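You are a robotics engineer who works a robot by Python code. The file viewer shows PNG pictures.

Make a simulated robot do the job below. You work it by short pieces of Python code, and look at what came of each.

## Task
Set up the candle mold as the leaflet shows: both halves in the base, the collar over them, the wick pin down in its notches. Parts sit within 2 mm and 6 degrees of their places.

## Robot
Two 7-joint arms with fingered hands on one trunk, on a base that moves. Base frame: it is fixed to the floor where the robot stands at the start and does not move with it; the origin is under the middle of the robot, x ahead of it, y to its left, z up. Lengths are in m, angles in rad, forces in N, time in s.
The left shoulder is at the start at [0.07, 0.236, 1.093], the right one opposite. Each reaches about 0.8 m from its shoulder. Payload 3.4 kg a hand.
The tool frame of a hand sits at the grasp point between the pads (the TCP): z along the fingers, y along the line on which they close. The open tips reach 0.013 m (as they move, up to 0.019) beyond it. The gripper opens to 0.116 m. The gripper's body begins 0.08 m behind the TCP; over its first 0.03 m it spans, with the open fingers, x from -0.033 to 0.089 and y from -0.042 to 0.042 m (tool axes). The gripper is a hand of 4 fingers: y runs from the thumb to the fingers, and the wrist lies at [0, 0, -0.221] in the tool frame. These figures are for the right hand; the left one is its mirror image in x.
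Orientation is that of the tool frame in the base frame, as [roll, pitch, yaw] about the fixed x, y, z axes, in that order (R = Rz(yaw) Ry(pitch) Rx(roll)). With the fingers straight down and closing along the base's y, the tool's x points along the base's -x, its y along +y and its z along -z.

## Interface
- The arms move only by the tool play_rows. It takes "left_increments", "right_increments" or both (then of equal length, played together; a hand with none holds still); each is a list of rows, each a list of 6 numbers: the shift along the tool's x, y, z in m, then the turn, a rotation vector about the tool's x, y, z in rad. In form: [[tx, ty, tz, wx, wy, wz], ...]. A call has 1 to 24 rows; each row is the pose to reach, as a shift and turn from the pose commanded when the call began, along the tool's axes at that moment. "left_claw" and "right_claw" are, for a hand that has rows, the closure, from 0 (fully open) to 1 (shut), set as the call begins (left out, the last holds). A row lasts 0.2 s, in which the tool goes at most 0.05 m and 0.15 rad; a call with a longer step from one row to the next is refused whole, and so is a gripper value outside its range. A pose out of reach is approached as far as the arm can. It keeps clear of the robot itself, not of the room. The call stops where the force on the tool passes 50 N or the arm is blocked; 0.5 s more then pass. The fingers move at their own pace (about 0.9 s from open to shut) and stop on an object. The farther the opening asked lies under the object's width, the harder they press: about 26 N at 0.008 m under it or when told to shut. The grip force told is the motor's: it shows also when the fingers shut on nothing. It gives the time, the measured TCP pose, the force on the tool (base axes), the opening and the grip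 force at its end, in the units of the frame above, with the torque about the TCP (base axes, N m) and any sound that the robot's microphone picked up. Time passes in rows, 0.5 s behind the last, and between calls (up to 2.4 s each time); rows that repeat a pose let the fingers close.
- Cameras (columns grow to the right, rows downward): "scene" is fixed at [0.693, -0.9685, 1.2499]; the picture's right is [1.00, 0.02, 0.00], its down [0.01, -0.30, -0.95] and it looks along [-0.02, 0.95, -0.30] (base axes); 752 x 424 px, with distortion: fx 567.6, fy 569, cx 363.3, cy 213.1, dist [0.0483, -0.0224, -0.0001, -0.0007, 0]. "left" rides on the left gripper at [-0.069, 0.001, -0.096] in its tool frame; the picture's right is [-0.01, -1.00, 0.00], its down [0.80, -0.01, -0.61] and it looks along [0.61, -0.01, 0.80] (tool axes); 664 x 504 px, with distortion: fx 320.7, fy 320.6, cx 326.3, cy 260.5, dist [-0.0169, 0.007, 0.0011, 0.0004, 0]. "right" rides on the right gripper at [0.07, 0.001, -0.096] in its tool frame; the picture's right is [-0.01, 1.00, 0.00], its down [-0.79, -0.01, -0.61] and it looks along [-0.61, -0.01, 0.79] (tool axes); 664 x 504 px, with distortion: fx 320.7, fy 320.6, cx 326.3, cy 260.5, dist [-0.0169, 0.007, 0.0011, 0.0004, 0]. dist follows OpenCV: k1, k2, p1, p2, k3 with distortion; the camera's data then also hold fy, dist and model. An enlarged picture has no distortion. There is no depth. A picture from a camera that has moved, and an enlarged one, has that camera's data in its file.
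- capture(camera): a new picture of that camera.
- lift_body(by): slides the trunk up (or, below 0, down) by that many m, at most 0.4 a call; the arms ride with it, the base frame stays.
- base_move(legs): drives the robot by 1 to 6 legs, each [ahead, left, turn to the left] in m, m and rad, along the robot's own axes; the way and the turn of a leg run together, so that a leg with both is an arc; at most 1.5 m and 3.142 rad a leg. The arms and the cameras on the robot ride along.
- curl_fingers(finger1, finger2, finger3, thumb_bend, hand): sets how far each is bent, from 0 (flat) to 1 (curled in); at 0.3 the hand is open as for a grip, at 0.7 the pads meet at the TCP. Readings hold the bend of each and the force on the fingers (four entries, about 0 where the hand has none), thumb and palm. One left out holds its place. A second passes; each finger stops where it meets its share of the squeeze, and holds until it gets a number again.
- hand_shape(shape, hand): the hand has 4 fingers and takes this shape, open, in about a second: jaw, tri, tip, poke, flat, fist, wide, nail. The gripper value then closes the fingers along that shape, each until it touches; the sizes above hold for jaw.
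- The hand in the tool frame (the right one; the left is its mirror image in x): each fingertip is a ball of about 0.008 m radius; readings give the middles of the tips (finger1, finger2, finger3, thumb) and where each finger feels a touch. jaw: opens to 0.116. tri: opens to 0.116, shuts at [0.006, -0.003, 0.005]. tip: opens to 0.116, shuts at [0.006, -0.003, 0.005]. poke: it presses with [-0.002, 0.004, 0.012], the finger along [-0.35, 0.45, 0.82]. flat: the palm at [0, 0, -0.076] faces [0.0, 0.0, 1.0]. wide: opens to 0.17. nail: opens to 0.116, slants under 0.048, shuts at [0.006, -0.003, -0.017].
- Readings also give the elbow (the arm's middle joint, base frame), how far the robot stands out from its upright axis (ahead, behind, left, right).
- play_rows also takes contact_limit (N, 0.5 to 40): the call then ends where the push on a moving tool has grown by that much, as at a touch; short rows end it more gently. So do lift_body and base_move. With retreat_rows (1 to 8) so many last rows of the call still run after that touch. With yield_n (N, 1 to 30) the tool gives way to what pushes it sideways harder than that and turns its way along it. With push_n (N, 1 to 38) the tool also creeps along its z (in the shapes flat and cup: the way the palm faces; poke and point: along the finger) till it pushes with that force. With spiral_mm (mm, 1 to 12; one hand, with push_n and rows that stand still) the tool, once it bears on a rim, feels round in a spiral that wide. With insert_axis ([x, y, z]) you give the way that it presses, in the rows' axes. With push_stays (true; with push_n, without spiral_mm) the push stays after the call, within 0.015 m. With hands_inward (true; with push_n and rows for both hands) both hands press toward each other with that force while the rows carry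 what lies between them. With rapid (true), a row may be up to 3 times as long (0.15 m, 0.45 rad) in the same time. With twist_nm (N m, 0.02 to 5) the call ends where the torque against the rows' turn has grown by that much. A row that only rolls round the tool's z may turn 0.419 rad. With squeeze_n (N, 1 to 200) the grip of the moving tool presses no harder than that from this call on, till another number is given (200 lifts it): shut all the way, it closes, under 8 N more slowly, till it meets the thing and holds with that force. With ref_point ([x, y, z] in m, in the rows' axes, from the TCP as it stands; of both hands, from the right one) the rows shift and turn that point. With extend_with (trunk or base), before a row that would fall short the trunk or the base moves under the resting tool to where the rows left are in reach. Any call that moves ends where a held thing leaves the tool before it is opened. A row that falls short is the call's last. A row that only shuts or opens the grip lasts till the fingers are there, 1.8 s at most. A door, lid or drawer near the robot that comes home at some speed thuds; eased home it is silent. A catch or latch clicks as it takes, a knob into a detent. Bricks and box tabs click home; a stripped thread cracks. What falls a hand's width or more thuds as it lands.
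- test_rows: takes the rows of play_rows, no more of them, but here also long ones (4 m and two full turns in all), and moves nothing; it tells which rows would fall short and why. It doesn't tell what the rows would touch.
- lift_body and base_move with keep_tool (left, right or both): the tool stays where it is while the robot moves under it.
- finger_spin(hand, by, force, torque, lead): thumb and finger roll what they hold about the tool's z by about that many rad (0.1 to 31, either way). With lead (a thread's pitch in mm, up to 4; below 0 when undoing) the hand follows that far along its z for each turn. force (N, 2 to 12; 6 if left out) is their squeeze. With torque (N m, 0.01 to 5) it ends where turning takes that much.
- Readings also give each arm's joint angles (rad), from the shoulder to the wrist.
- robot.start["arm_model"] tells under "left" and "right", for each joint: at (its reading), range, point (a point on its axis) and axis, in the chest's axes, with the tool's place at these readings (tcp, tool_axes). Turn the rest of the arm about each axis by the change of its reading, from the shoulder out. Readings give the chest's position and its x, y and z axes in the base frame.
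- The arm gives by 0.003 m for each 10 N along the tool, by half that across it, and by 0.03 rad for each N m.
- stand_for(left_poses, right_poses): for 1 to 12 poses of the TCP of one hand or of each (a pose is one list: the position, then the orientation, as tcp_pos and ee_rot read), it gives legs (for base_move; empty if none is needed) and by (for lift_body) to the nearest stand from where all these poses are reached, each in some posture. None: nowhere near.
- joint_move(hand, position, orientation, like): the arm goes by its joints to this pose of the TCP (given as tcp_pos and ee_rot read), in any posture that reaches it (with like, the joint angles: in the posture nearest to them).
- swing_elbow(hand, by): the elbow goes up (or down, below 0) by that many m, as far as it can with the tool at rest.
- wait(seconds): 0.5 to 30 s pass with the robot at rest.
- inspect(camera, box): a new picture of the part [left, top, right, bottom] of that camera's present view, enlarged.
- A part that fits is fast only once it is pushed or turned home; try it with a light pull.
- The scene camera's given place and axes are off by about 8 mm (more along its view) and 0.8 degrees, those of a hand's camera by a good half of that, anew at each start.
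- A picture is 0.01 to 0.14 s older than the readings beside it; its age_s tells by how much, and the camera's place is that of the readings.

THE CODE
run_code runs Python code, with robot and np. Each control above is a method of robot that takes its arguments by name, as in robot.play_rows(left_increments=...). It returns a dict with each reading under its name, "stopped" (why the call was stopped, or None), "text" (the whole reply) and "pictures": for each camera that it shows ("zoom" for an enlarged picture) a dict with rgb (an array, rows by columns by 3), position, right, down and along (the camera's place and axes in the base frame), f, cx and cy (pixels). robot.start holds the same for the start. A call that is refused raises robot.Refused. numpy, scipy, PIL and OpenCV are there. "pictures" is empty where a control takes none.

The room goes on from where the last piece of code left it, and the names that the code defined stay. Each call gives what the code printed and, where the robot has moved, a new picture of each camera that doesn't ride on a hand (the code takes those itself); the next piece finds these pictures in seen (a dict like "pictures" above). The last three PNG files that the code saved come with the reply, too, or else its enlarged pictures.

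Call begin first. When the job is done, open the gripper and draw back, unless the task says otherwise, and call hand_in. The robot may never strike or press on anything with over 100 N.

Request:
begin()

```text
The code runs in /workdir/runs/start0.
clock: 0.0
left_tcp_pos: [0.4368, 0.3153, 1.0339]
left_ee_rot: [-3.141, -0.003, 3.141]
left_ft_force: [0.4, -0.3, -0.6]
left_torque: [-0.02, -0.03, -0.03]
left_grip_width: 0.1161
left_grip_force: 0.1
left_shape: jaw
left_bend: [0.3, 0.3, 0.3, 0.3]
left_finger forces: [0.0, 0.0, 0.1, 0.1, 0.1, 0.0]
left_fingertips: [[-0.0192, 0.0663, 0.0047], [0.0195, 0.0668, 0.0046], [0.0196, -0.0665, 0.005], [-0.0193, -0.0659, 0.0058]]
left_joint angles: [1.714, 1.126, -1.23, 1.791, -1.396, 2.011, -0.855]
left_elbow: [0.2089, 0.469, 1.1228]
right_tcp_pos: [0.4421, -0.0863, 1.0177]
right_ee_rot: [3.141, -0.001, -3.141]
right_ft_force: [-0.4, -0.2, -1.0]
right_torque: [0.0, -0.02, 0.01]
right_grip_width: 0.1162
right_grip_force: 0.1
right_shape: jaw
right_bend: [0.3, 0.3, 0.3, 0.3]
right_finger forces: [0.0, 0.1, 0.0, 0.0, 0.1, 0.1]
right_fingertips: [[0.0187, 0.0662, 0.005], [-0.0193, 0.066, 0.0051], [-0.0196, -0.0659, 0.0051], [0.0186, -0.0659, 0.0041]]
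right_joint angles: [1.585, 0.475, -1.133, 1.702, -1.496, 2.009, 2.817]
right_elbow: [0.323, -0.3394, 1.1079]
trunk travel left (down, up): [-0.6, 0.34]
robot x, y, heading: [0.0024, 0.0017, 0.001]
stands out: [0.532, 0.263, 0.542, 0.409]
chest position: [0.0041, 0.0017, 1.093]
chest axes: [[1.0, 0.0, -0.0028], [0.0, 1.0, -0.0008], [0.0028, 0.0008, 1.0]]
at 0 s; pictures: scene
```

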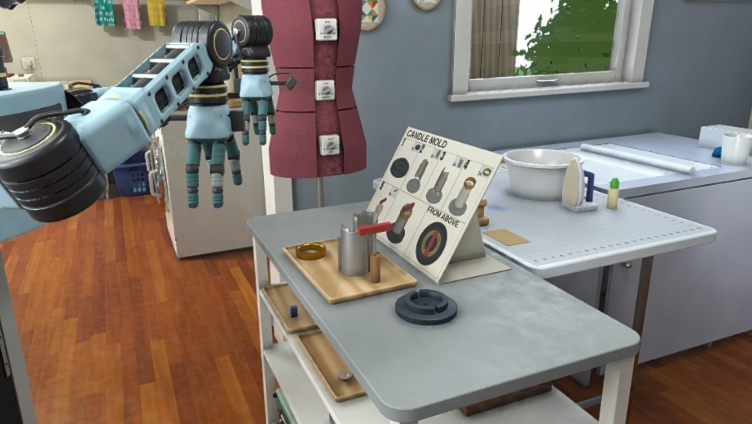

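```python
from PIL import Image
import json
def save(p,name):
    Image.fromarray(np.asarray(p['rgb']).astype('uint8')).save(name)
r=robot.inspect(camera='scene',box=[360,115,520,290]); save(r['pictures']['zoom'],'a.png'); print(r['text'])
r=robot.inspect(camera='scene',box=[275,195,475,335]); save(r['pictures']['zoom'],'b.png')
print({k:v for k,v in r['pictures']['zoom'].items() if k!='rgb'})
print(robot.start.keys()); print(robot.start['arm_model'])
r=robot.capture(camera='right'); save(r['pictures']['right'],'c.png')
print({k:v for k,v in r['pictures']['right'].items() if k!='rgb'})
```

```text
2.41 times; it has an f, cx and cy of its own
{'position': array([ 0.693 , -0.9685,  1.2499]), 'right': array([0.9997, 0.0231, 0.    ]), 'down': array([ 0.007 , -0.3019, -0.9533]), 'along': array([-0.022 ,  0.9531, -0.3019]), 'f': 1712.5, 'cx': 340.7, 'cy': 54.4, 'age_s': 0.092}
dict_keys(['stopped', 'text', 'clock', 'left_tcp_pos', 'left_ee_rot', 'left_ft_force', 'left_torque', 'left_grip_width', 'left_grip_force', 'left_shape', 'left_bend', 'left_finger forces', 'left_fingertips', 'left_joint angles', 'left_elbow', 'right_tcp_pos', 'right_ee_rot', 'right_ft_force', 'right_torque', 'right_grip_width', 'right_grip_force', 'right_shape', 'right_bend', 'right_finger forces', 'right_fingertips', 'right_joint angles', 'right_elbow', 'trunk travel left (down, up)', 'robot x, y, heading', 'stands out', 'chest position', 'chest axes', 'pictures', 'arm_model'])
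{'left': {'at': [1.71322, 1.12504, -1.23046, 1.79053, -1.39679, 2.01079, -0.85539], 'range': [[-1.15192, 2.96706], [-0.40143, 2.56563], [-2.56563, 2.56563], [0.03491, 2.51327], [-2.86234, 2.86234], [-2.00713, 2.00713], [-3.00197, 3.00197]], 'point': [[0.0669, 0.1683, 0.0004], [0.0669, 0.2352, 0.0005], [0.1019, 0.3092, 0.0057], [0.2063, 0.4703, 0.0307], [0.2894, 0.4353, 0.0769], [0.43, 0.3128, 0.1653], [0.4302, 0.3129, 0.1103]], 'axis': [[0.0, -1.0, -0.0008], [-0.1447, -0.0008, 0.9895], [-0.4266, -0.9022, -0.0631], [0.4344, -0.1432, -0.8893], [-0.6812, 0.5937, -0.4284], [0.6556, 0.7551, 0.0039], [-0.0046, -0.0013, 1.0]], 'slides': [False, False, False, False, False, False, False], 'tcp': [0.431, 0.3131, -0.0561], 'tool_axes': [[-1.0, -0.0003, -0.0046], [-0.0004, 1.0, 0.0013], [0.0046, 0.0013, -1.0]]}, 'right': {'at': [1.58563, 0.47543, -1.1322, 1.70222, -1.49592, 2.00957, 2.81696], 'range': [[-1.15192, 2.96706], [-0.40143, 2.56563], [-2.56563, 2.56563], [0.03491, 2.51327], [-2.86234, 2.86234], [-2.00713, 2.00713], [-3.00197, 3.00197]], 'point': [[0.0669, -0.1701, 0.0001], [0.0669, -0.237, 0.0001], [0.1399, -0.2746, 0.0013], [0.3217, -0.3391, 0.0167], [0.3764, -0.2658, 0.0602], [0.4356, -0.0888, 0.1483], [0.4359, -0.0888, 0.0933]], 'axis': [[0.0, -1.0, -0.0008], [0.0176, 0.0008, -0.9998], [0.889, -0.4577, 0.0153], [-0.2103, -0.3783, 0.9015], [0.2869, 0.8576, 0.4268], [-0.9477, 0.3191, -0.0041], [0.0046, 0.0009, -1.0]], 'slides': [False, False, False, False, False, False, False], 'tcp': [0.4366, -0.0886, -0.0732], 'tool_axes': [[-1.0, 0.0001, -0.0046], [0.0001, 1.0, 0.0009], [0.0046, 0.0009, -1.0]]}}
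{'position': array([ 0.3724, -0.087 ,  1.1144]), 'right': array([ 0.0085,  1.    , -0.0022]), 'down': array([ 0.7951, -0.0054,  0.6064]), 'along': array([ 0.6064, -0.0069, -0.7952]), 'f': 320.7, 'cx': 326.3, 'cy': 260.5, 'fy': 320.6, 'dist': array([-0.0169,  0.007 ,  0.0011,  0.0004,  0.    ]), 'model': 'radial', 'age_s': 0.087}
at 0 s; pictures: a.png, b.png, c.png
```

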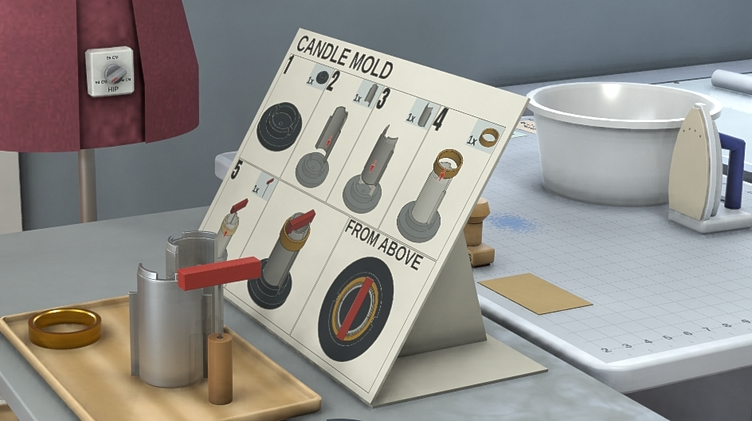

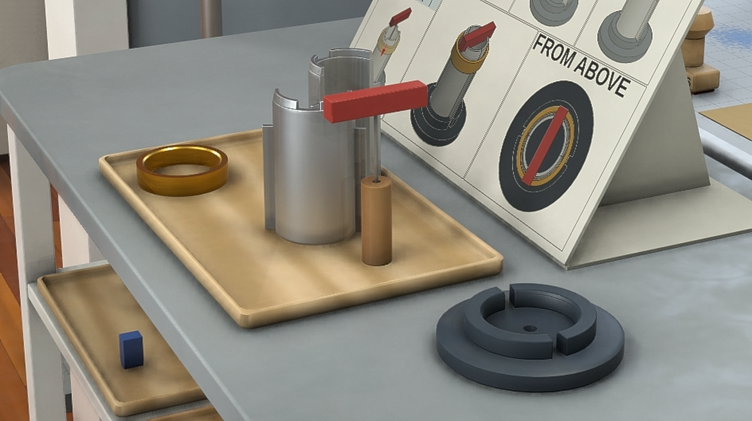

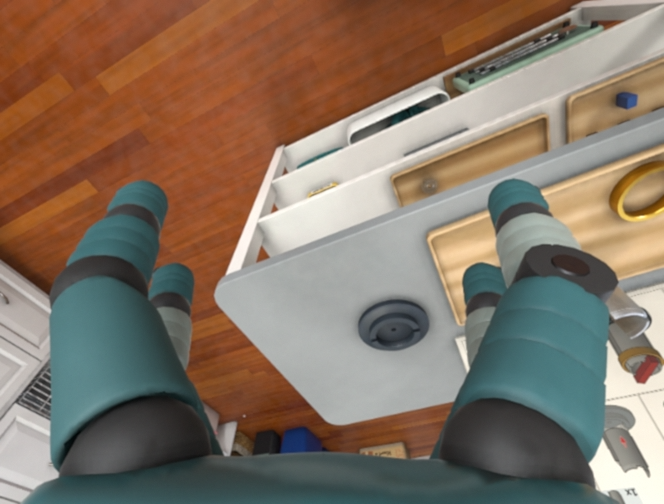

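```python
r=robot.capture(camera='left'); save(r['pictures']['left'],'a.png'); pL0=r['pictures']['left']
print({k:v for k,v in r['pictures']['left'].items() if k!='rgb'})
r=robot.inspect(camera='scene',box=[375,120,505,210]); save(r['pictures']['zoom'],'b.png'); print(r['text'])
r=robot.inspect(camera='scene',box=[360,190,480,285]); save(r['pictures']['zoom'],'c.png'); print(r['text'])
```

```text
{'position': array([0.5049, 0.3159, 1.1294]), 'right': array([ 9.3e-03, -1.0e+00,  4.0e-04]), 'down': array([-0.7948, -0.0071,  0.6068]), 'along': array([-0.6068, -0.0059, -0.7949]), 'f': 320.7, 'cx': 326.3, 'cy': 260.5, 'fy': 320.6, 'dist': array([-0.0169,  0.007 ,  0.0011,  0.0004,  0.    ]), 'model': 'radial', 'age_s': 0.09}
4.69 times; it has an f, cx and cy of its own
4.44 times; it has an f, cx and cy of its own
at 0 s; pictures: a.png, b.png, c.png
```

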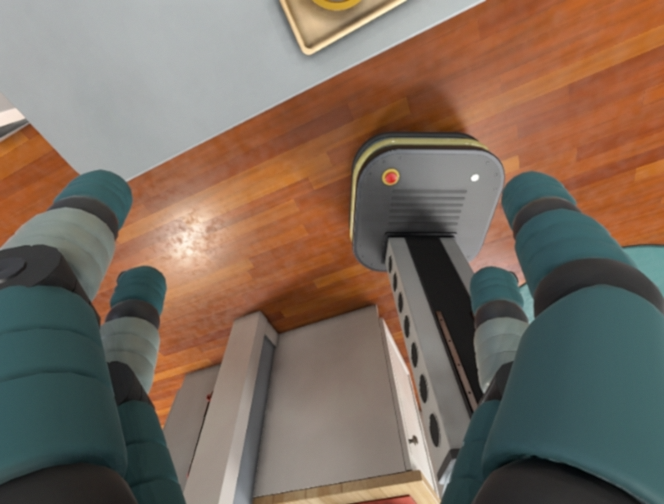

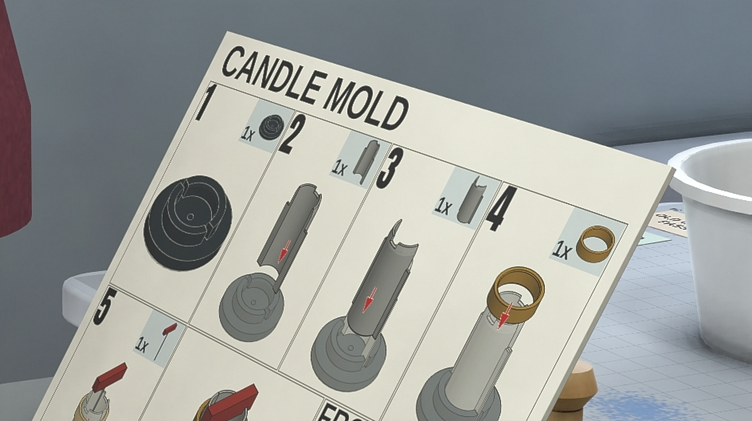

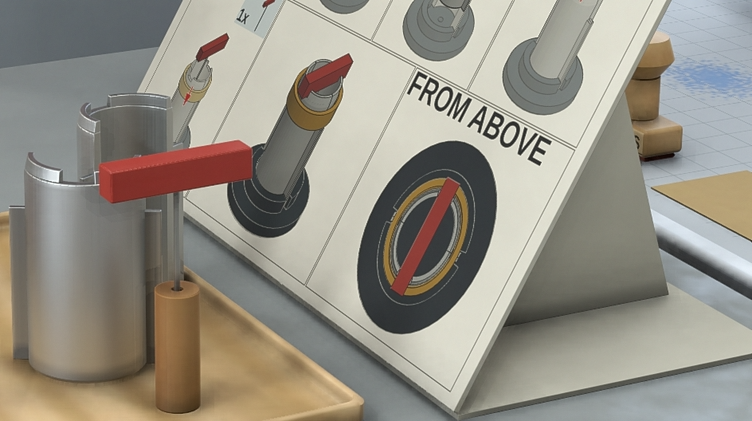

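```python
import cv2
from scipy.spatial.transform import Rotation as Rot
np.set_printoptions(precision=4,suppress=True,linewidth=150)
def ray(p,u,v):
    fy=p.get('fy',p['f'])
    if 'dist' in p and p['dist'] is not None:
        K=np.array([[p['f'],0,p['cx']],[0,fy,p['cy']],[0,0,1.]])
        x,y=cv2.undistortPoints(np.array([[[u,v]]],float),K,np.array(p['dist'],float))[0,0]
    else: x,y=(u-p['cx'])/p['f'],(v-p['cy'])/fy
    d=x*np.array(p['right'])+y*np.array(p['down'])+np.array(p['along'])
    return np.array(p['position'],float),d/np.linalg.norm(d)
def onz(p,u,v,z):
    o,d=ray(p,u,v); return o+d*(z-o[2])/d[2]
def tri(*obs):
    A=np.zeros((3,3));b=np.zeros(3);rs=[]
    for p,u,v in obs:
        o,d=ray(p,u,v);M=np.eye(3)-np.outer(d,d);A+=M;b+=M@o;rs.append((o,M))
    x=np.linalg.solve(A,b)
    return x,[round(float(np.linalg.norm(M@(x-o))),4) for o,M in rs]
def proj(p,X):
    X=np.atleast_2d(np.array(X,float))-p['position']
    c=np.stack([X@p['right'],X@p['down'],X@p['along']],1)
    x=c[:,0]/c[:,2];y=c[:,1]/c[:,2]
    if 'dist' in p and p['dist'] is not None:
        k1,k2,p1,p2,k3=p['dist'];r2=x*x+y*y;f=1+k1*r2+k2*r2*r2+k3*r2**3
        x,y=x*f+2*p1*x*y+p2*(r2+2*x*x),y*f+p1*(r2+2*y*y)+2*p2*x*y
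    return np.stack([x*p['f']+p['cx'],y*p.get('fy',p['f'])+p['cy']],1)
pS=robot.capture(camera='scene')['pictures']['scene']
pR0=robot.capture(camera='right')['pictures']['right']
print(tri((pS,425.5,304),(pR0,394,330)))
print('table corner',tri((pS,390,412),(pR0,216,291)))
print('tray corner',tri((pS,331,300),(pR0,429,233)))
print('tray corner2',tri((pS,284,249),(pL0,308,52)))
print('far corner',tri((pS,638,338),(pR0,327,423)))
print('ring',tri((pS,311,248),(pR0,645,188)))
```

```text
(array([0.7905, 0.0215, 0.7564]), [0.0018, 0.0018])
table corner (array([ 0.7188, -0.27  ,  0.7326]), [0.0045, 0.0045])
tray corner (array([0.6059, 0.0487, 0.7477]), [0.0003, 0.0003])
tray corner2 (array([0.4724, 0.3335, 0.7436]), [0.0046, 0.0046])
far corner (array([ 1.1391, -0.0916,  0.7491]), [0.0041, 0.0041])
ring (array([0.5378, 0.2918, 0.761 ]), [0.0023, 0.0023])
at 0 s; pictures: none, as the robot has not moved
```

```python
for z in (0,0.15,0.25): print(z,onz(pL0,420,133,z),onz(pL0,352,200,z),onz(pL0,503,180,z))
print('edge',onz(pL0,130,180,0.74),onz(pL0,485,0,0.74),onz(pR0,228,275,0.74),onz(pR0,660,112,0.74))
print('leaflet bottom',onz(pS,438,284,0.74),onz(pS,510,268,0.74))
print('half',onz(pS,354,270,0.745),'pin',onz(pS,375,281,0.745))
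print(robot.start['text'])
```

```text
0 [ 0.1931 -0.0068  0.    ] [-0.0612  0.2106  0.    ] [ 0.0276 -0.3487  0.    ]
0.15 [0.2345 0.036  0.15  ] [0.014  0.2246 0.15  ] [ 0.091  -0.2604  0.15  ]
0.25 [0.2621 0.0646 0.25  ] [0.0641 0.2339 0.25  ] [ 0.1333 -0.2016  0.25  ]
edge [0.3362 0.5673 0.74  ] [0.5205 0.1654 0.74  ] [ 0.6846 -0.2404  0.74  ] [0.4561 0.275  0.74  ]
leaflet bottom [0.8267 0.1453 0.74  ] [0.9991 0.2363 0.74  ]
half [0.6451 0.2042 0.745 ] pin [0.6923 0.1463 0.745 ]
clock: 0.0
left_tcp_pos: [0.4368, 0.3153, 1.0339]
left_ee_rot: [-3.141, -0.003, 3.141]
left_ft_force: [0.4, -0.3, -0.6]
left_torque: [-0.02, -0.03, -0.03]
left_grip_width: 0.1161
left_grip_force: 0.1
left_shape: jaw
left_bend: [0.3, 0.3, 0.3, 0.3]
left_finger forces: [0.0, 0.0, 0.1, 0.1, 0.1, 0.0]
left_fingertips: [[-0.0192, 0.0663, 0.0047], [0.0195, 0.0668, 0.0046], [0.0196, -0.0665, 0.005], [-0.0193, -0.0659, 0.0058]]
left_joint angles: [1.714, 1.126, -1.23, 1.791, -1.396, 2.011, -0.855]
left_elbow: [0.2089, 0.469, 1.1228]
right_tcp_pos: [0.4421, -0.0863, 1.0177]
right_ee_rot: [3.141, -0.001, -3.141]
right_ft_force: [-0.4, -0.2, -1.0]
right_torque: [0.0, -0.02, 0.01]
right_grip_width: 0.1162
right_grip_force: 0.1
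right_shape: jaw
right_bend: [0.3, 0.3, 0.3, 0.3]
right_finger forces: [0.0, 0.1, 0.0, 0.0, 0.1, 0.1]
right_fingertips: [[0.0187, 0.0662, 0.005], [-0.0193, 0.066, 0.0051], [-0.0196, -0.0659, 0.0051], [0.0186, -0.0659, 0.0041]]
right_joint angles: [1.585, 0.475, -1.133, 1.702, -1.496, 2.009, 2.817]
right_elbow: [0.323, -0.3394, 1.1079]
trunk travel left (down, up): [-0.6, 0.34]
robot x, y, heading: [0.0024, 0.0017, 0.001]
stands out: [0.532, 0.263, 0.542, 0.409]
chest position: [0.0041, 0.0017, 1.093]
chest axes: [[1.0, 0.0, -0.0028], [0.0, 1.0, -0.0008], [0.0028, 0.0008, 1.0]]
at 0 s; pictures: none, as the robot has not moved
```

```python
r=robot.lift_body(by=0.08)
r=robot.base_move(legs=[[0.196,-0.018,0],[0,0,0.43]])
print(r['text'])
pR1=robot.capture(camera='right')['pictures']['right']; save(pR1,'a.png')
pL1=robot.capture(camera='left')['pictures']['left']; save(pL1,'b.png')
```

```text
clock: 4.7
left_tcp_pos: [0.4545, 0.4517, 1.1152]
left_ee_rot: [-3.141, -0.002, -2.702]
left_ft_force: [-0.5, -0.3, -0.1]
left_torque: [-0.01, 0.03, 0.0]
left_grip_width: 0.1161
left_grip_force: 0.0
left_shape: jaw
left_bend: [0.3, 0.3, 0.3, 0.3]
left_finger forces: [0.1, 0.1, 0.1, 0.0, 0.0, 0.0]
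left_fingertips: [[-0.0192, 0.0663, 0.0047], [0.0195, 0.0668, 0.0046], [0.0196, -0.0665, 0.005], [-0.0193, -0.0659, 0.0058]]
left_joint angles: [1.709, 1.124, -1.225, 1.791, -1.398, 2.011, -0.855]
left_elbow: [0.1832, 0.4997, 1.2019]
right_tcp_pos: [0.6302, 0.0915, 1.097]
right_ee_rot: [-3.14, -0.003, -2.702]
right_ft_force: [0.1, 0.8, -0.6]
right_torque: [-0.03, -0.05, -0.02]
right_grip_width: 0.1162
right_grip_force: 0.1
right_shape: jaw
right_bend: [0.3, 0.3, 0.3, 0.3]
right_finger forces: [0.0, 0.0, 0.0, 0.0, 0.1, 0.0]
right_fingertips: [[0.0187, 0.0662, 0.005], [-0.0193, 0.066, 0.0051], [-0.0196, -0.0659, 0.0051], [0.0186, -0.0659, 0.0041]]
right_joint angles: [1.581, 0.475, -1.131, 1.702, -1.499, 2.011, 2.817]
right_elbow: [0.6305, -0.184, 1.1883]
trunk travel left (down, up): [-0.681, 0.259]
robot x, y, heading: [0.1954, -0.0173, 0.439]
stands out: [0.533, 0.263, 0.541, 0.409]
chest position: [0.1954, -0.016, 1.1743]
chest axes: [[0.9056, 0.4241, -0.0029], [-0.4241, 0.9056, -0.0002], [0.0026, 0.0015, 1.0]]
at 5 s; pictures: scene, a.png, b.png
```

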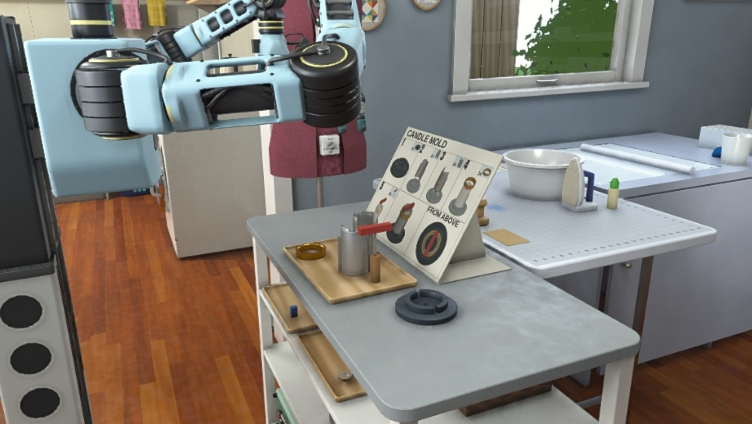

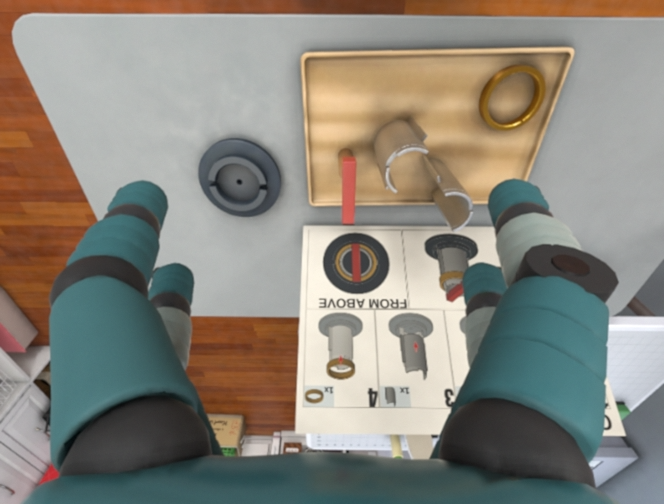

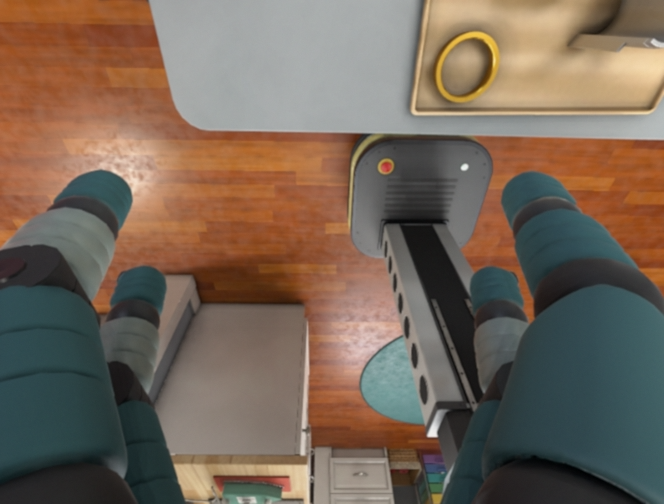

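```python
def zoom(cam,box,name=None,flip=False):
    p=robot.inspect(camera=cam,box=[int(b) for b in box])['pictures']['zoom']
    if name:
        im=np.asarray(p['rgb']).astype('uint8')
        Image.fromarray(im[::-1,::-1] if flip else im).save(name)
    return p
z1=zoom('right',[295,220,500,440],'a.png',True)
z2=zoom('right',[335,110,495,235],'b.png')
z3=zoom('right',[185,130,295,225],'c.png')
```

```text
at 5 s; pictures: a.png, b.png, c.png
```

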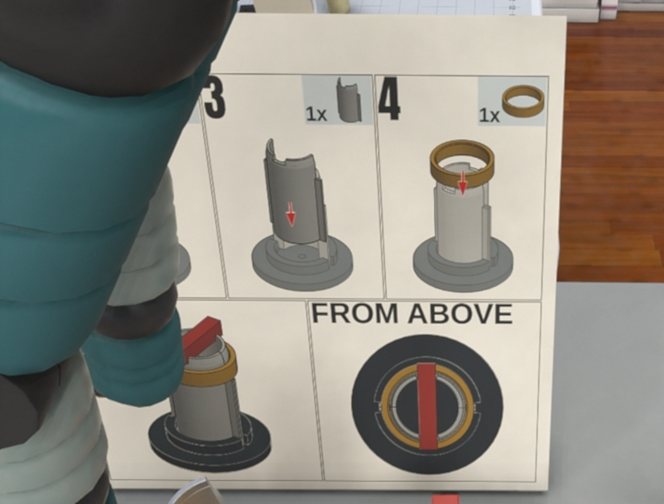

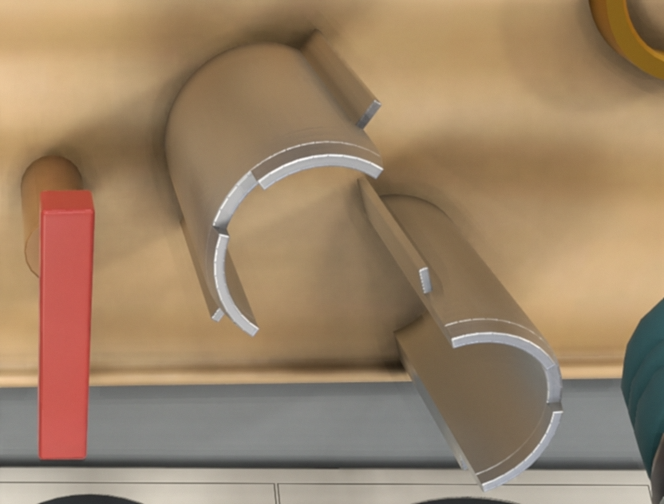

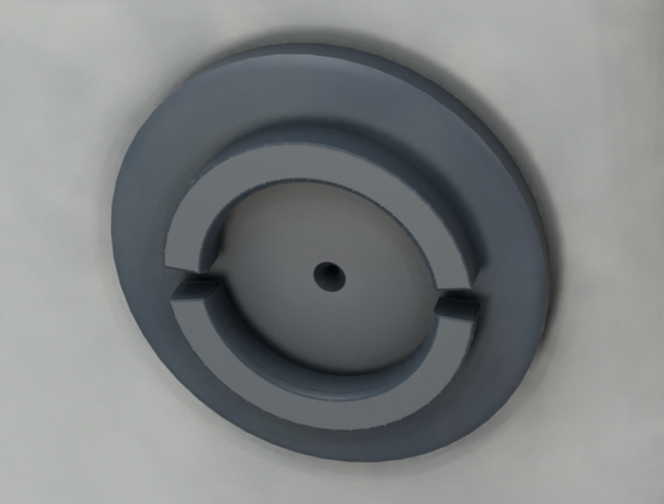

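```python
HD=0.439
Nn=np.array([np.cos(HD),np.sin(HD),0]);Tt=np.array([-np.sin(HD),np.cos(HD),0]);Zz=np.array([0,0,1.])
def W(n,t,z): return n*Nn+t*Tt+z*Zz
def toW(p): p=np.array(p); return np.array([p@Nn,p@Tt,p[2]])
last={'r':r}
def pose(h,r=None):
    r=r or last['r']
    return np.array(r[h+'_tcp_pos'],float),Rot.from_euler('xyz',r[h+'_ee_rot']).as_matrix()
def Rdown(yaw,tilt=0.,roll=0.):
    # yaw: heading the right camera looks toward; tilt about tool y, roll about tool x
    R0=Rot.from_euler('z',yaw).as_matrix()@np.diag([-1.,1,-1])
    return R0@Rot.from_euler('y',tilt).as_matrix()@Rot.from_euler('x',roll).as_matrix()
def rows_to(h,p,R,step=0.03,rstep=0.1,hold=0):
    p0,R0=pose(h)
    d=R0.T@(np.array(p)-p0); w=Rot.from_matrix(R0.T@R).as_rotvec()
    n=int(max(1,np.ceil(np.linalg.norm(d)/step),np.ceil(np.linalg.norm(w)/rstep)))
    rows=[list(map(float,np.r_[d,w]*(i+1)/n)) for i in range(n)]
    return rows+[rows[-1]]*hold
def play(h,rows,claw=None,**kw):
    a={h+'_increments':rows}
    if claw is not None: a[h+'_claw']=float(claw)
    r=robot.play_rows(**a,**kw); last['r']=r
    if r['stopped']: print('STOPPED:',r['stopped'])
    return r
def goto(h,p,R=None,step=0.03,rstep=0.1,hold=1,claw=None,**kw):
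    if R is None: R=pose(h)[1]
    for k in range(8):
        rows=rows_to(h,p,R,step,rstep,hold)
        r=play(h,rows[:24],claw,**kw)
        if len(rows)<=24 or r['stopped']: break
    p1,R1=pose(h); e=np.linalg.norm(p1-p); er=np.linalg.norm(Rot.from_matrix(R1.T@R).as_rotvec())
    if e>0.003 or er>0.02: print('goto err',round(e,4),round(er,3))
    return r
def st(h='right'):
    r=last['r']
    print(h,'W',toW(r[h+'_tcp_pos']),'pos',r[h+'_tcp_pos'],'rot',r[h+'_ee_rot'],'F',r[h+'_ft_force'],'T',r[h+'_torque'],'w',r[h+'_grip_width'],'gf',r[h+'_grip_force'],'q',r[h+'_joint angles'])
def cap(cam,name=None):
    p=robot.capture(camera=cam)['pictures'][cam]
    if name: save(p,name)
    return p
last['r']=robot.wait(seconds=0.5); st()
print(last['r']['right_tcp_pos'],last['r']['right_ee_rot'])
for nm,uv in dict(base=(239.5,182),ring=(512,97)).items(): print(nm,toW(onz(pR1,*uv,0.752)))
print('pin',tri((z2,66,334),(pS,374,226)), toW(tri((z2,66,334),(pS,374,226))[0]))
x=tri((pR1,296,432),(pS,504,155));print('leaflet top',x,toW(x[0]))
x=tri((pR1,303,226),(pS,438,284));print('leaflet bot',x,toW(x[0]))
for yaw in (-1.5,-0.8,0,0.8,1.5,2.2):
    rows=rows_to('right',W(0.62,-0.2,1.0),Rdown(HD+yaw),0.05,0.15)
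    print(yaw,robot.test_rows(right_increments=rows[:24])['text'])
```

```text
right W [ 0.6091 -0.1846  1.0972] pos [0.6298, 0.0918, 1.0972] rot [-3.14, -0.003, -2.702] F [0.9, -0.6, 0.0] T [-0.02, -0.03, 0.01] w 0.1162 gf 0.0 q [1.581, 0.475, -1.131, 1.702, -1.499, 2.011, 2.817]
[0.6298, 0.0918, 1.0972] [-3.14, -0.003, -2.702]
base [ 0.732  -0.3147  0.752 ]
ring [0.621  0.0466 0.752 ]
pin (array([0.693 , 0.1472, 0.8704]), [0.0039, 0.0039]) [ 0.6899 -0.1613  0.8704]
leaflet top (array([0.9576, 0.1989, 1.0078]), [0.0004, 0.0004]) [ 0.9513 -0.2269  1.0078]
leaflet bot (array([0.8285, 0.14  , 0.7441]), [0.0029, 0.0029]) [ 0.8094 -0.2254  0.7441]
-1.5 right hand would fall short: row 6, 7, 8, 9, 10, 11 (row 6: joint 3, 7 at its end (1 is at the shoulder); short by 0.005 m and 0.07 rad; another posture of the arm reaches the last pose; with extend_with the robot looks for a place from which the rows are in reach)
right fingertips at the last pose, as now bent (base frame): [[0.694, 0.129, 0.996], [0.713, 0.096, 0.996], [0.597, 0.032, 0.996], [0.579, 0.065, 0.996]]
-0.8 right hand would fall short: row 6 (row 6: joint 3, 7 at its end (1 is at the shoulder); short by 0.013 m and 0.105 rad; another posture of the arm reaches the last pose; with extend_with the robot looks for a place from which the rows are in reach)
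right fingertips at the last pose, as now bent (base frame): [[0.651, 0.149, 0.996], [0.687, 0.136, 0.996], [0.64, 0.012, 0.996], [0.605, 0.026, 0.996]]
0 every row is in reach
right fingertips at the last pose, as now bent (base frame): [[0.601, 0.132, 0.996], [0.635, 0.148, 0.996], [0.691, 0.029, 0.996], [0.656, 0.013, 0.996]]
0.8 every row is in reach
right fingertips at the last pose, as now bent (base frame): [[0.577, 0.084, 0.996], [0.59, 0.12, 0.996], [0.714, 0.077, 0.996], [0.702, 0.041, 0.996]]
1.5 every row is in reach
right fingertips at the last pose, as now bent (base frame): [[0.591, 0.039, 0.996], [0.577, 0.075, 0.996], [0.701, 0.122, 0.996], [0.714, 0.086, 0.996]]
2.2 every row is in reach
right fingertips at the last pose, as now bent (base frame): [[0.63, 0.014, 0.996], [0.597, 0.032, 0.996], [0.661, 0.148, 0.996], [0.694, 0.129, 0.996]]
at 5 s; pictures: scene
```

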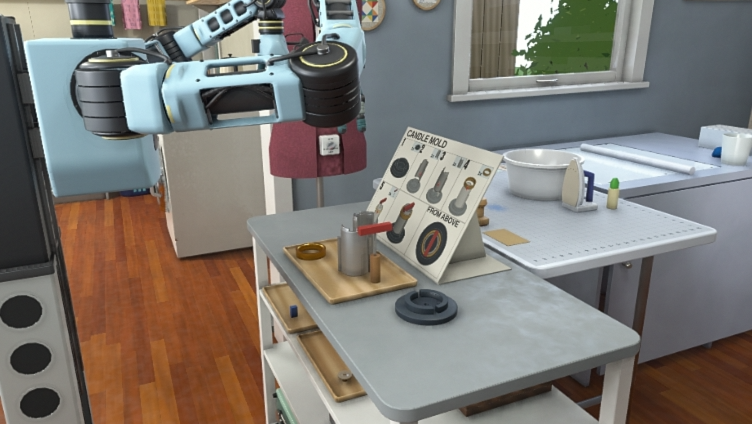

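```python
views=[]
TG=dict(base=(W(0.732,-0.3147,0.752),0.06),pin=(W(0.69,-0.161,0.87),0.05),hA=(W(0.675,-0.10,0.80),0.07),hB=(W(0.735,-0.03,0.80),0.07),ring=(W(0.621,0.0466,0.752),0.045))
def zoom_at(cam,pfull,X,rad,name=None,flip=False):
    uv=proj(pfull,X)[0]; dist=(np.array(X)-pfull['position'])@pfull['along']
    H,Wd=pfull['rgb'].shape[:2]
    if dist<0.02 or not(5<uv[0]<Wd-5 and 5<uv[1]<H-5): return None
    hh=max(rad*pfull['f']/dist,H/12); ww=hh*Wd/H
    b=[max(0,uv[0]-ww),max(0,uv[1]-hh),min(Wd,uv[0]+ww),min(H,uv[1]+hh)]
    return zoom(cam,b,name,flip)
def view(h='right',keys=None):
    pf=cap(h); v=dict(full=pf,pose=pose(h))
    for k,(X,rad) in TG.items():
        if keys and k not in keys: continue
        v[k]=zoom_at(h,pf,X,rad)
    views.append(v); return v
def sheet(pics,name,cols=3,scale=0.66):
    ims=[cv2.resize(np.asarray(p['rgb'] if isinstance(p,dict) else p).astype('uint8'),(int(664*scale),int(504*scale)),interpolation=cv2.INTER_AREA) if p is not None else np.zeros((int(504*scale),int(664*scale),3),'uint8') for p in pics]
    while len(ims)%cols: ims.append(ims[0]*0)
    Image.fromarray(np.vstack([np.hstack(ims[i:i+cols]) for i in range(0,len(ims),cols)])).save(name)
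view()
for (n,t,z,yaw,tilt) in [(0.62,-0.22,1.0,0,0),(0.66,-0.30,0.98,0.8,0),(0.70,-0.33,0.98,1.57,0),(0.74,-0.30,0.99,2.3,0),(0.74,-0.22,1.02,3.14,0)]:
    goto('right',W(n,t,z),Rdown(HD+yaw,tilt),0.04,0.14,hold=2); st(); view()
sheet([v['full'] for v in views],'a.png'); sheet([v['base'] for v in views],'b.png')
```

```text
goto err 0.0032 0.003
right W [ 0.6187 -0.2229  1.0006] pos [0.6548, 0.0612, 1.0006] rot [-3.14, -0.003, -2.702] F [-0.7, 1.2, 0.3] T [-0.03, -0.01, -0.02] w 0.1162 gf 0.0 q [1.571, 0.682, -1.421, 1.826, -1.534, 1.716, 2.717]
right W [ 0.6597 -0.2996  0.9809] pos [0.7245, 0.0092, 0.9809] rot [-3.141, 0.004, -1.903] F [0.0, -1.1, -0.4] T [0.01, 0.01, 0.02] w 0.1162 gf 0.1 q [1.524, 0.82, -1.424, 1.707, -1.59, 1.679, 1.653]
right W [ 0.7018 -0.3301  0.9798] pos [0.7755, -0.0005, 0.9798] rot [-3.14, 0.001, -1.13] F [-0.3, -0.2, -0.3] T [0.01, 0.01, 0.0] w 0.1162 gf 0.2 q [1.529, 0.78, -1.424, 1.499, -1.611, 1.681, 0.714]
right W [ 0.7401 -0.2998  0.989 ] pos [0.7974, 0.0432, 0.989] rot [3.141, -0.001, -0.407] F [0.0, -0.5, -0.3] T [0.0, -0.01, 0.02] w 0.1162 gf 0.1 q [1.56, 0.585, -1.431, 1.248, -1.625, 1.693, -0.068]
right W [ 0.7399 -0.2207  1.0196] pos [0.7635, 0.1147, 1.0196] rot [3.136, 0.004, 0.439] F [-0.1, 0.1, -0.7] T [-0.01, -0.01, 0.0] w 0.1162 gf 0.0 q [1.621, 0.37, -1.424, 1.138, -1.6, 1.744, -0.805]
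at 15 s; pictures: scene, a.png, b.png
```

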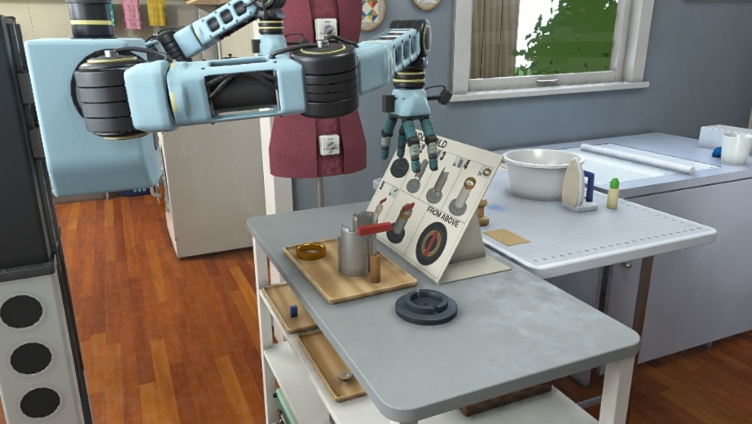

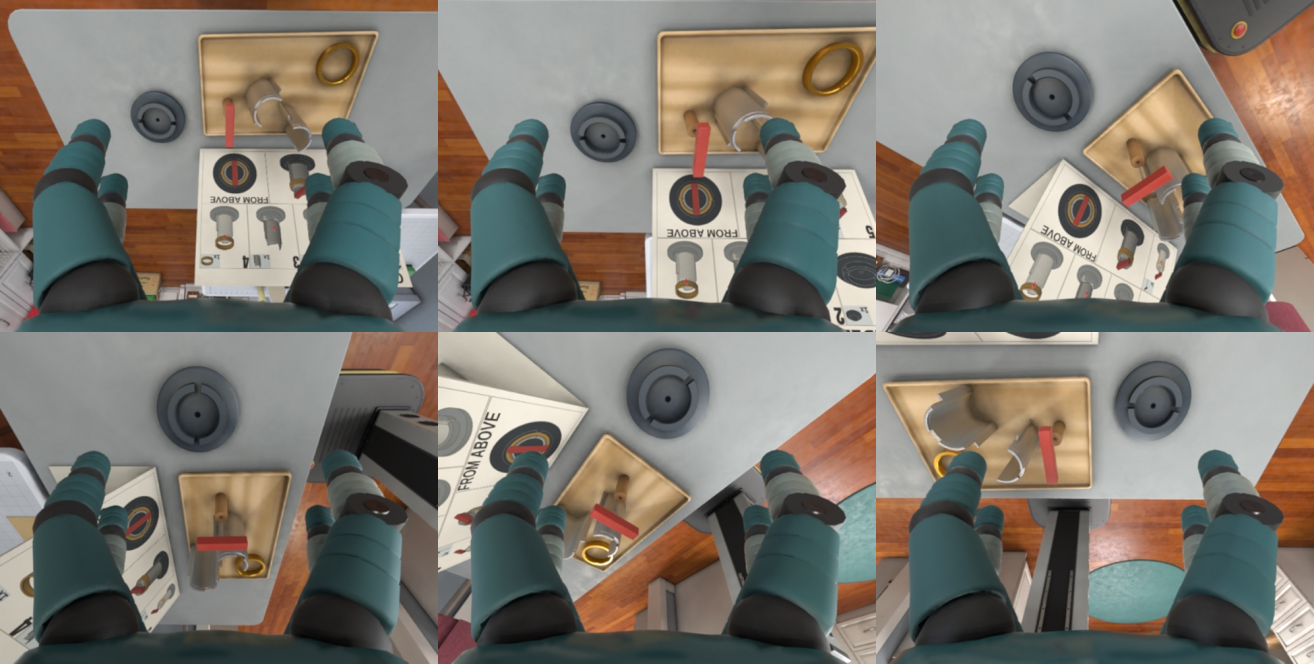

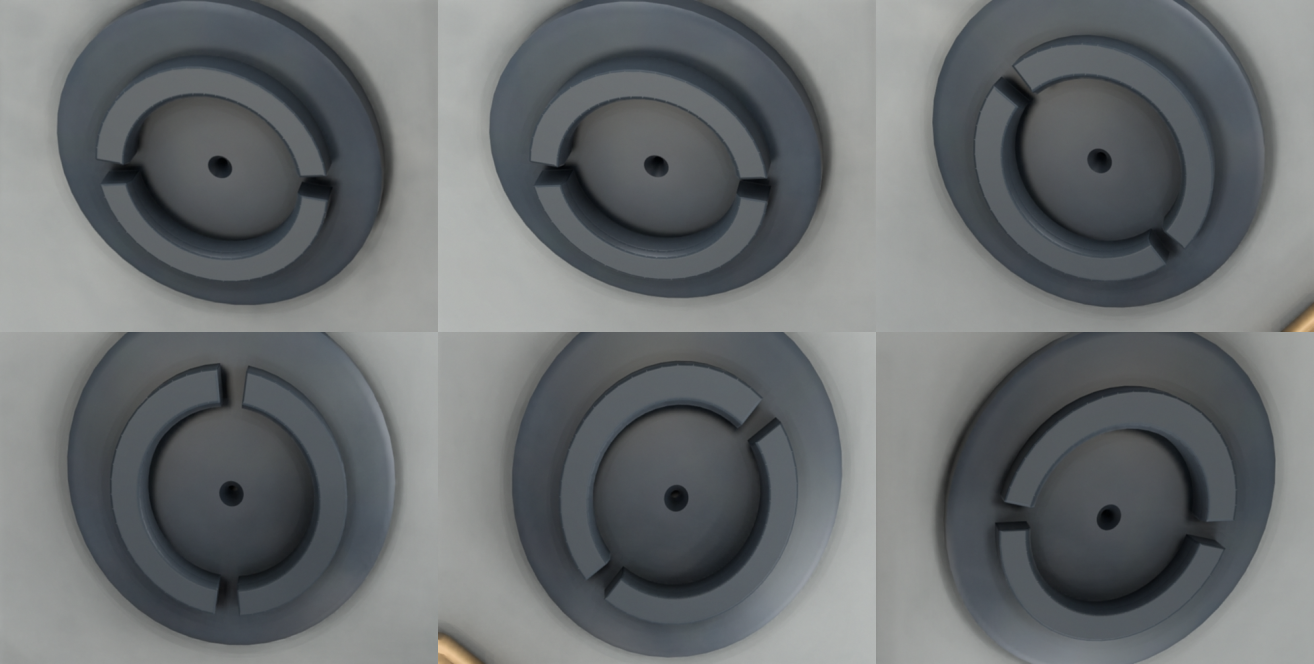

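```python
for (n,t,z,yaw,tilt,roll) in [(0.74,-0.12,0.99,3.14,0,0),(0.72,-0.06,0.97,4.0,0,0),(0.70,-0.02,0.97,4.7,0,0),(0.73,-0.30,0.97,4.4,0,0),(0.75,-0.33,0.85,3.14,0,0),(0.73,-0.34,0.83,2.2,0,0),(0.73,-0.36,0.85,1.57,0.3,0),(0.72,-0.33,0.86,1.0,-0.25,0),(0.69,-0.32,0.84,0.0,0,0),(0.66,-0.30,0.96,0.0,0,0.25),(0.64,-0.10,0.96,0.0,0,0),(0.63,0.0,0.96,0.3,0,0)]:
    if abs(yaw-3.14)<0.01 and z<0.9: goto('right',W(n,t,0.97),Rdown(HD+yaw),0.04,0.14)
    goto('right',W(n,t,z),Rdown(HD+yaw,tilt,roll),0.04,0.14,hold=2); st(); view()
sheet([v['full'] for v in views[6:]],'a.png',4,0.55); sheet([v['hA'] for v in views],'b.png',5,0.45); sheet([v['hB'] for v in views],'c.png',5,0.45)
```

```text
right W [ 0.7393 -0.1182  0.9918] pos [0.7194, 0.2072, 0.9918] rot [-3.139, 0.0, 0.441] F [-0.2, -0.5, 0.2] T [0.0, 0.0, -0.03] w 0.1162 gf 0.0 q [1.593, 0.07, -1.452, 0.902, -1.627, 1.674, -0.74]
right W [ 0.7203 -0.0598  0.9705] pos [0.6774, 0.252, 0.9705] rot [-3.14, -0.002, 1.29] F [-0.1, 1.1, 0.4] T [-0.01, 0.01, 0.0] w 0.1162 gf 0.1 q [1.569, -0.086, -1.485, 0.82, -1.63, 1.627, -1.52]
right W [ 0.6988 -0.0217  0.9697] pos [0.6418, 0.2774, 0.9697] rot [3.138, -0.001, 2.002] F [0.5, 0.5, 0.0] T [-0.01, -0.01, 0.01] w 0.1162 gf 0.0 q [1.576, -0.178, -1.499, 0.798, -1.62, 1.618, -2.161]
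goto err 0.0031 0.004
right W [ 0.7311 -0.2976  0.9685] pos [0.7883, 0.0414, 0.9685] rot [-3.139, -0.003, 1.698] F [-0.6, 0.2, -0.5] T [-0.01, 0.02, 0.0] w 0.1162 gf 0.0 q [1.548, 0.62, -1.478, 1.312, -1.607, 1.639, -2.14]
right W [ 0.7494 -0.3305  0.8498] pos [0.8188, 0.0193, 0.8498] rot [3.137, -0.002, 0.434] F [1.1, -0.1, 0.1] T [0.01, -0.01, -0.01] w 0.1162 gf 0.1 q [1.346, 0.576, -1.518, 1.114, -1.714, 1.422, -1.025]
right W [ 0.7291 -0.3401  0.8324] pos [0.8045, 0.002, 0.8324] rot [3.14, 0.005, -0.501] F [-0.5, 0.1, -0.1] T [-0.01, -0.01, -0.05] w 0.1162 gf 0.0 q [1.283, 0.654, -1.491, 1.222, -1.749, 1.4, -0.061]
right W [ 0.731  -0.3576  0.8487] pos [0.8137, -0.013, 0.8487] rot [-3.139, -0.296, -1.133] F [-0.4, 0.1, 0.5] T [0.01, -0.02, 0.0] w 0.1162 gf 0.1 q [1.368, 0.569, -1.604, 1.229, -1.918, 1.564, 0.698]
right W [ 0.7208 -0.3308  0.8597] pos [0.7931, 0.0069, 0.8597] rot [3.139, 0.248, -1.703] F [-0.3, -0.2, 0.6] T [0.03, 0.0, 0.02] w 0.1162 gf 0.1 q [1.21, 0.866, -1.36, 1.484, -1.695, 1.255, 1.15]
right W [ 0.6885 -0.319   0.8401] pos [0.7588, 0.0039, 0.8401] rot [-3.136, 0.004, -2.702] F [0.5, -0.6, -0.6] T [0.04, 0.0, 0.02] w 0.1162 gf 0.0 q [1.204, 0.75, -1.396, 1.496, -1.838, 1.473, 2.307]
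right W [ 0.6588 -0.3014  0.9592] pos [0.7244, 0.0072, 0.9592] rot [-2.897, -0.001, -2.703] F [-0.3, 0.3, -0.1] T [0.0, 0.02, -0.01] w 0.1162 gf 0.1 q [1.473, 0.686, -1.438, 1.682, -1.78, 1.85, 2.536]
right W [ 0.6397 -0.0997  0.9597] pos [0.6214, 0.1816, 0.9597] rot [-3.138, -0.004, -2.697] F [0.2, -0.5, 0.5] T [0.0, 0.02, 0.01] w 0.1162 gf 0.0 q [1.429, 0.236, -1.368, 1.478, -1.726, 1.728, 2.78]
right W [ 0.6295 -0.      0.9612] pos [0.5698, 0.2675, 0.9612] rot [3.138, 0.001, -2.407] F [-0.6, 0.0, 0.2] T [-0.01, -0.03, 0.02] w 0.1162 gf 0.0 q [1.47, -0.093, -1.403, 1.182, -1.735, 1.689, 2.527]
at 40 s; pictures: scene, a.png, b.png, c.png
```

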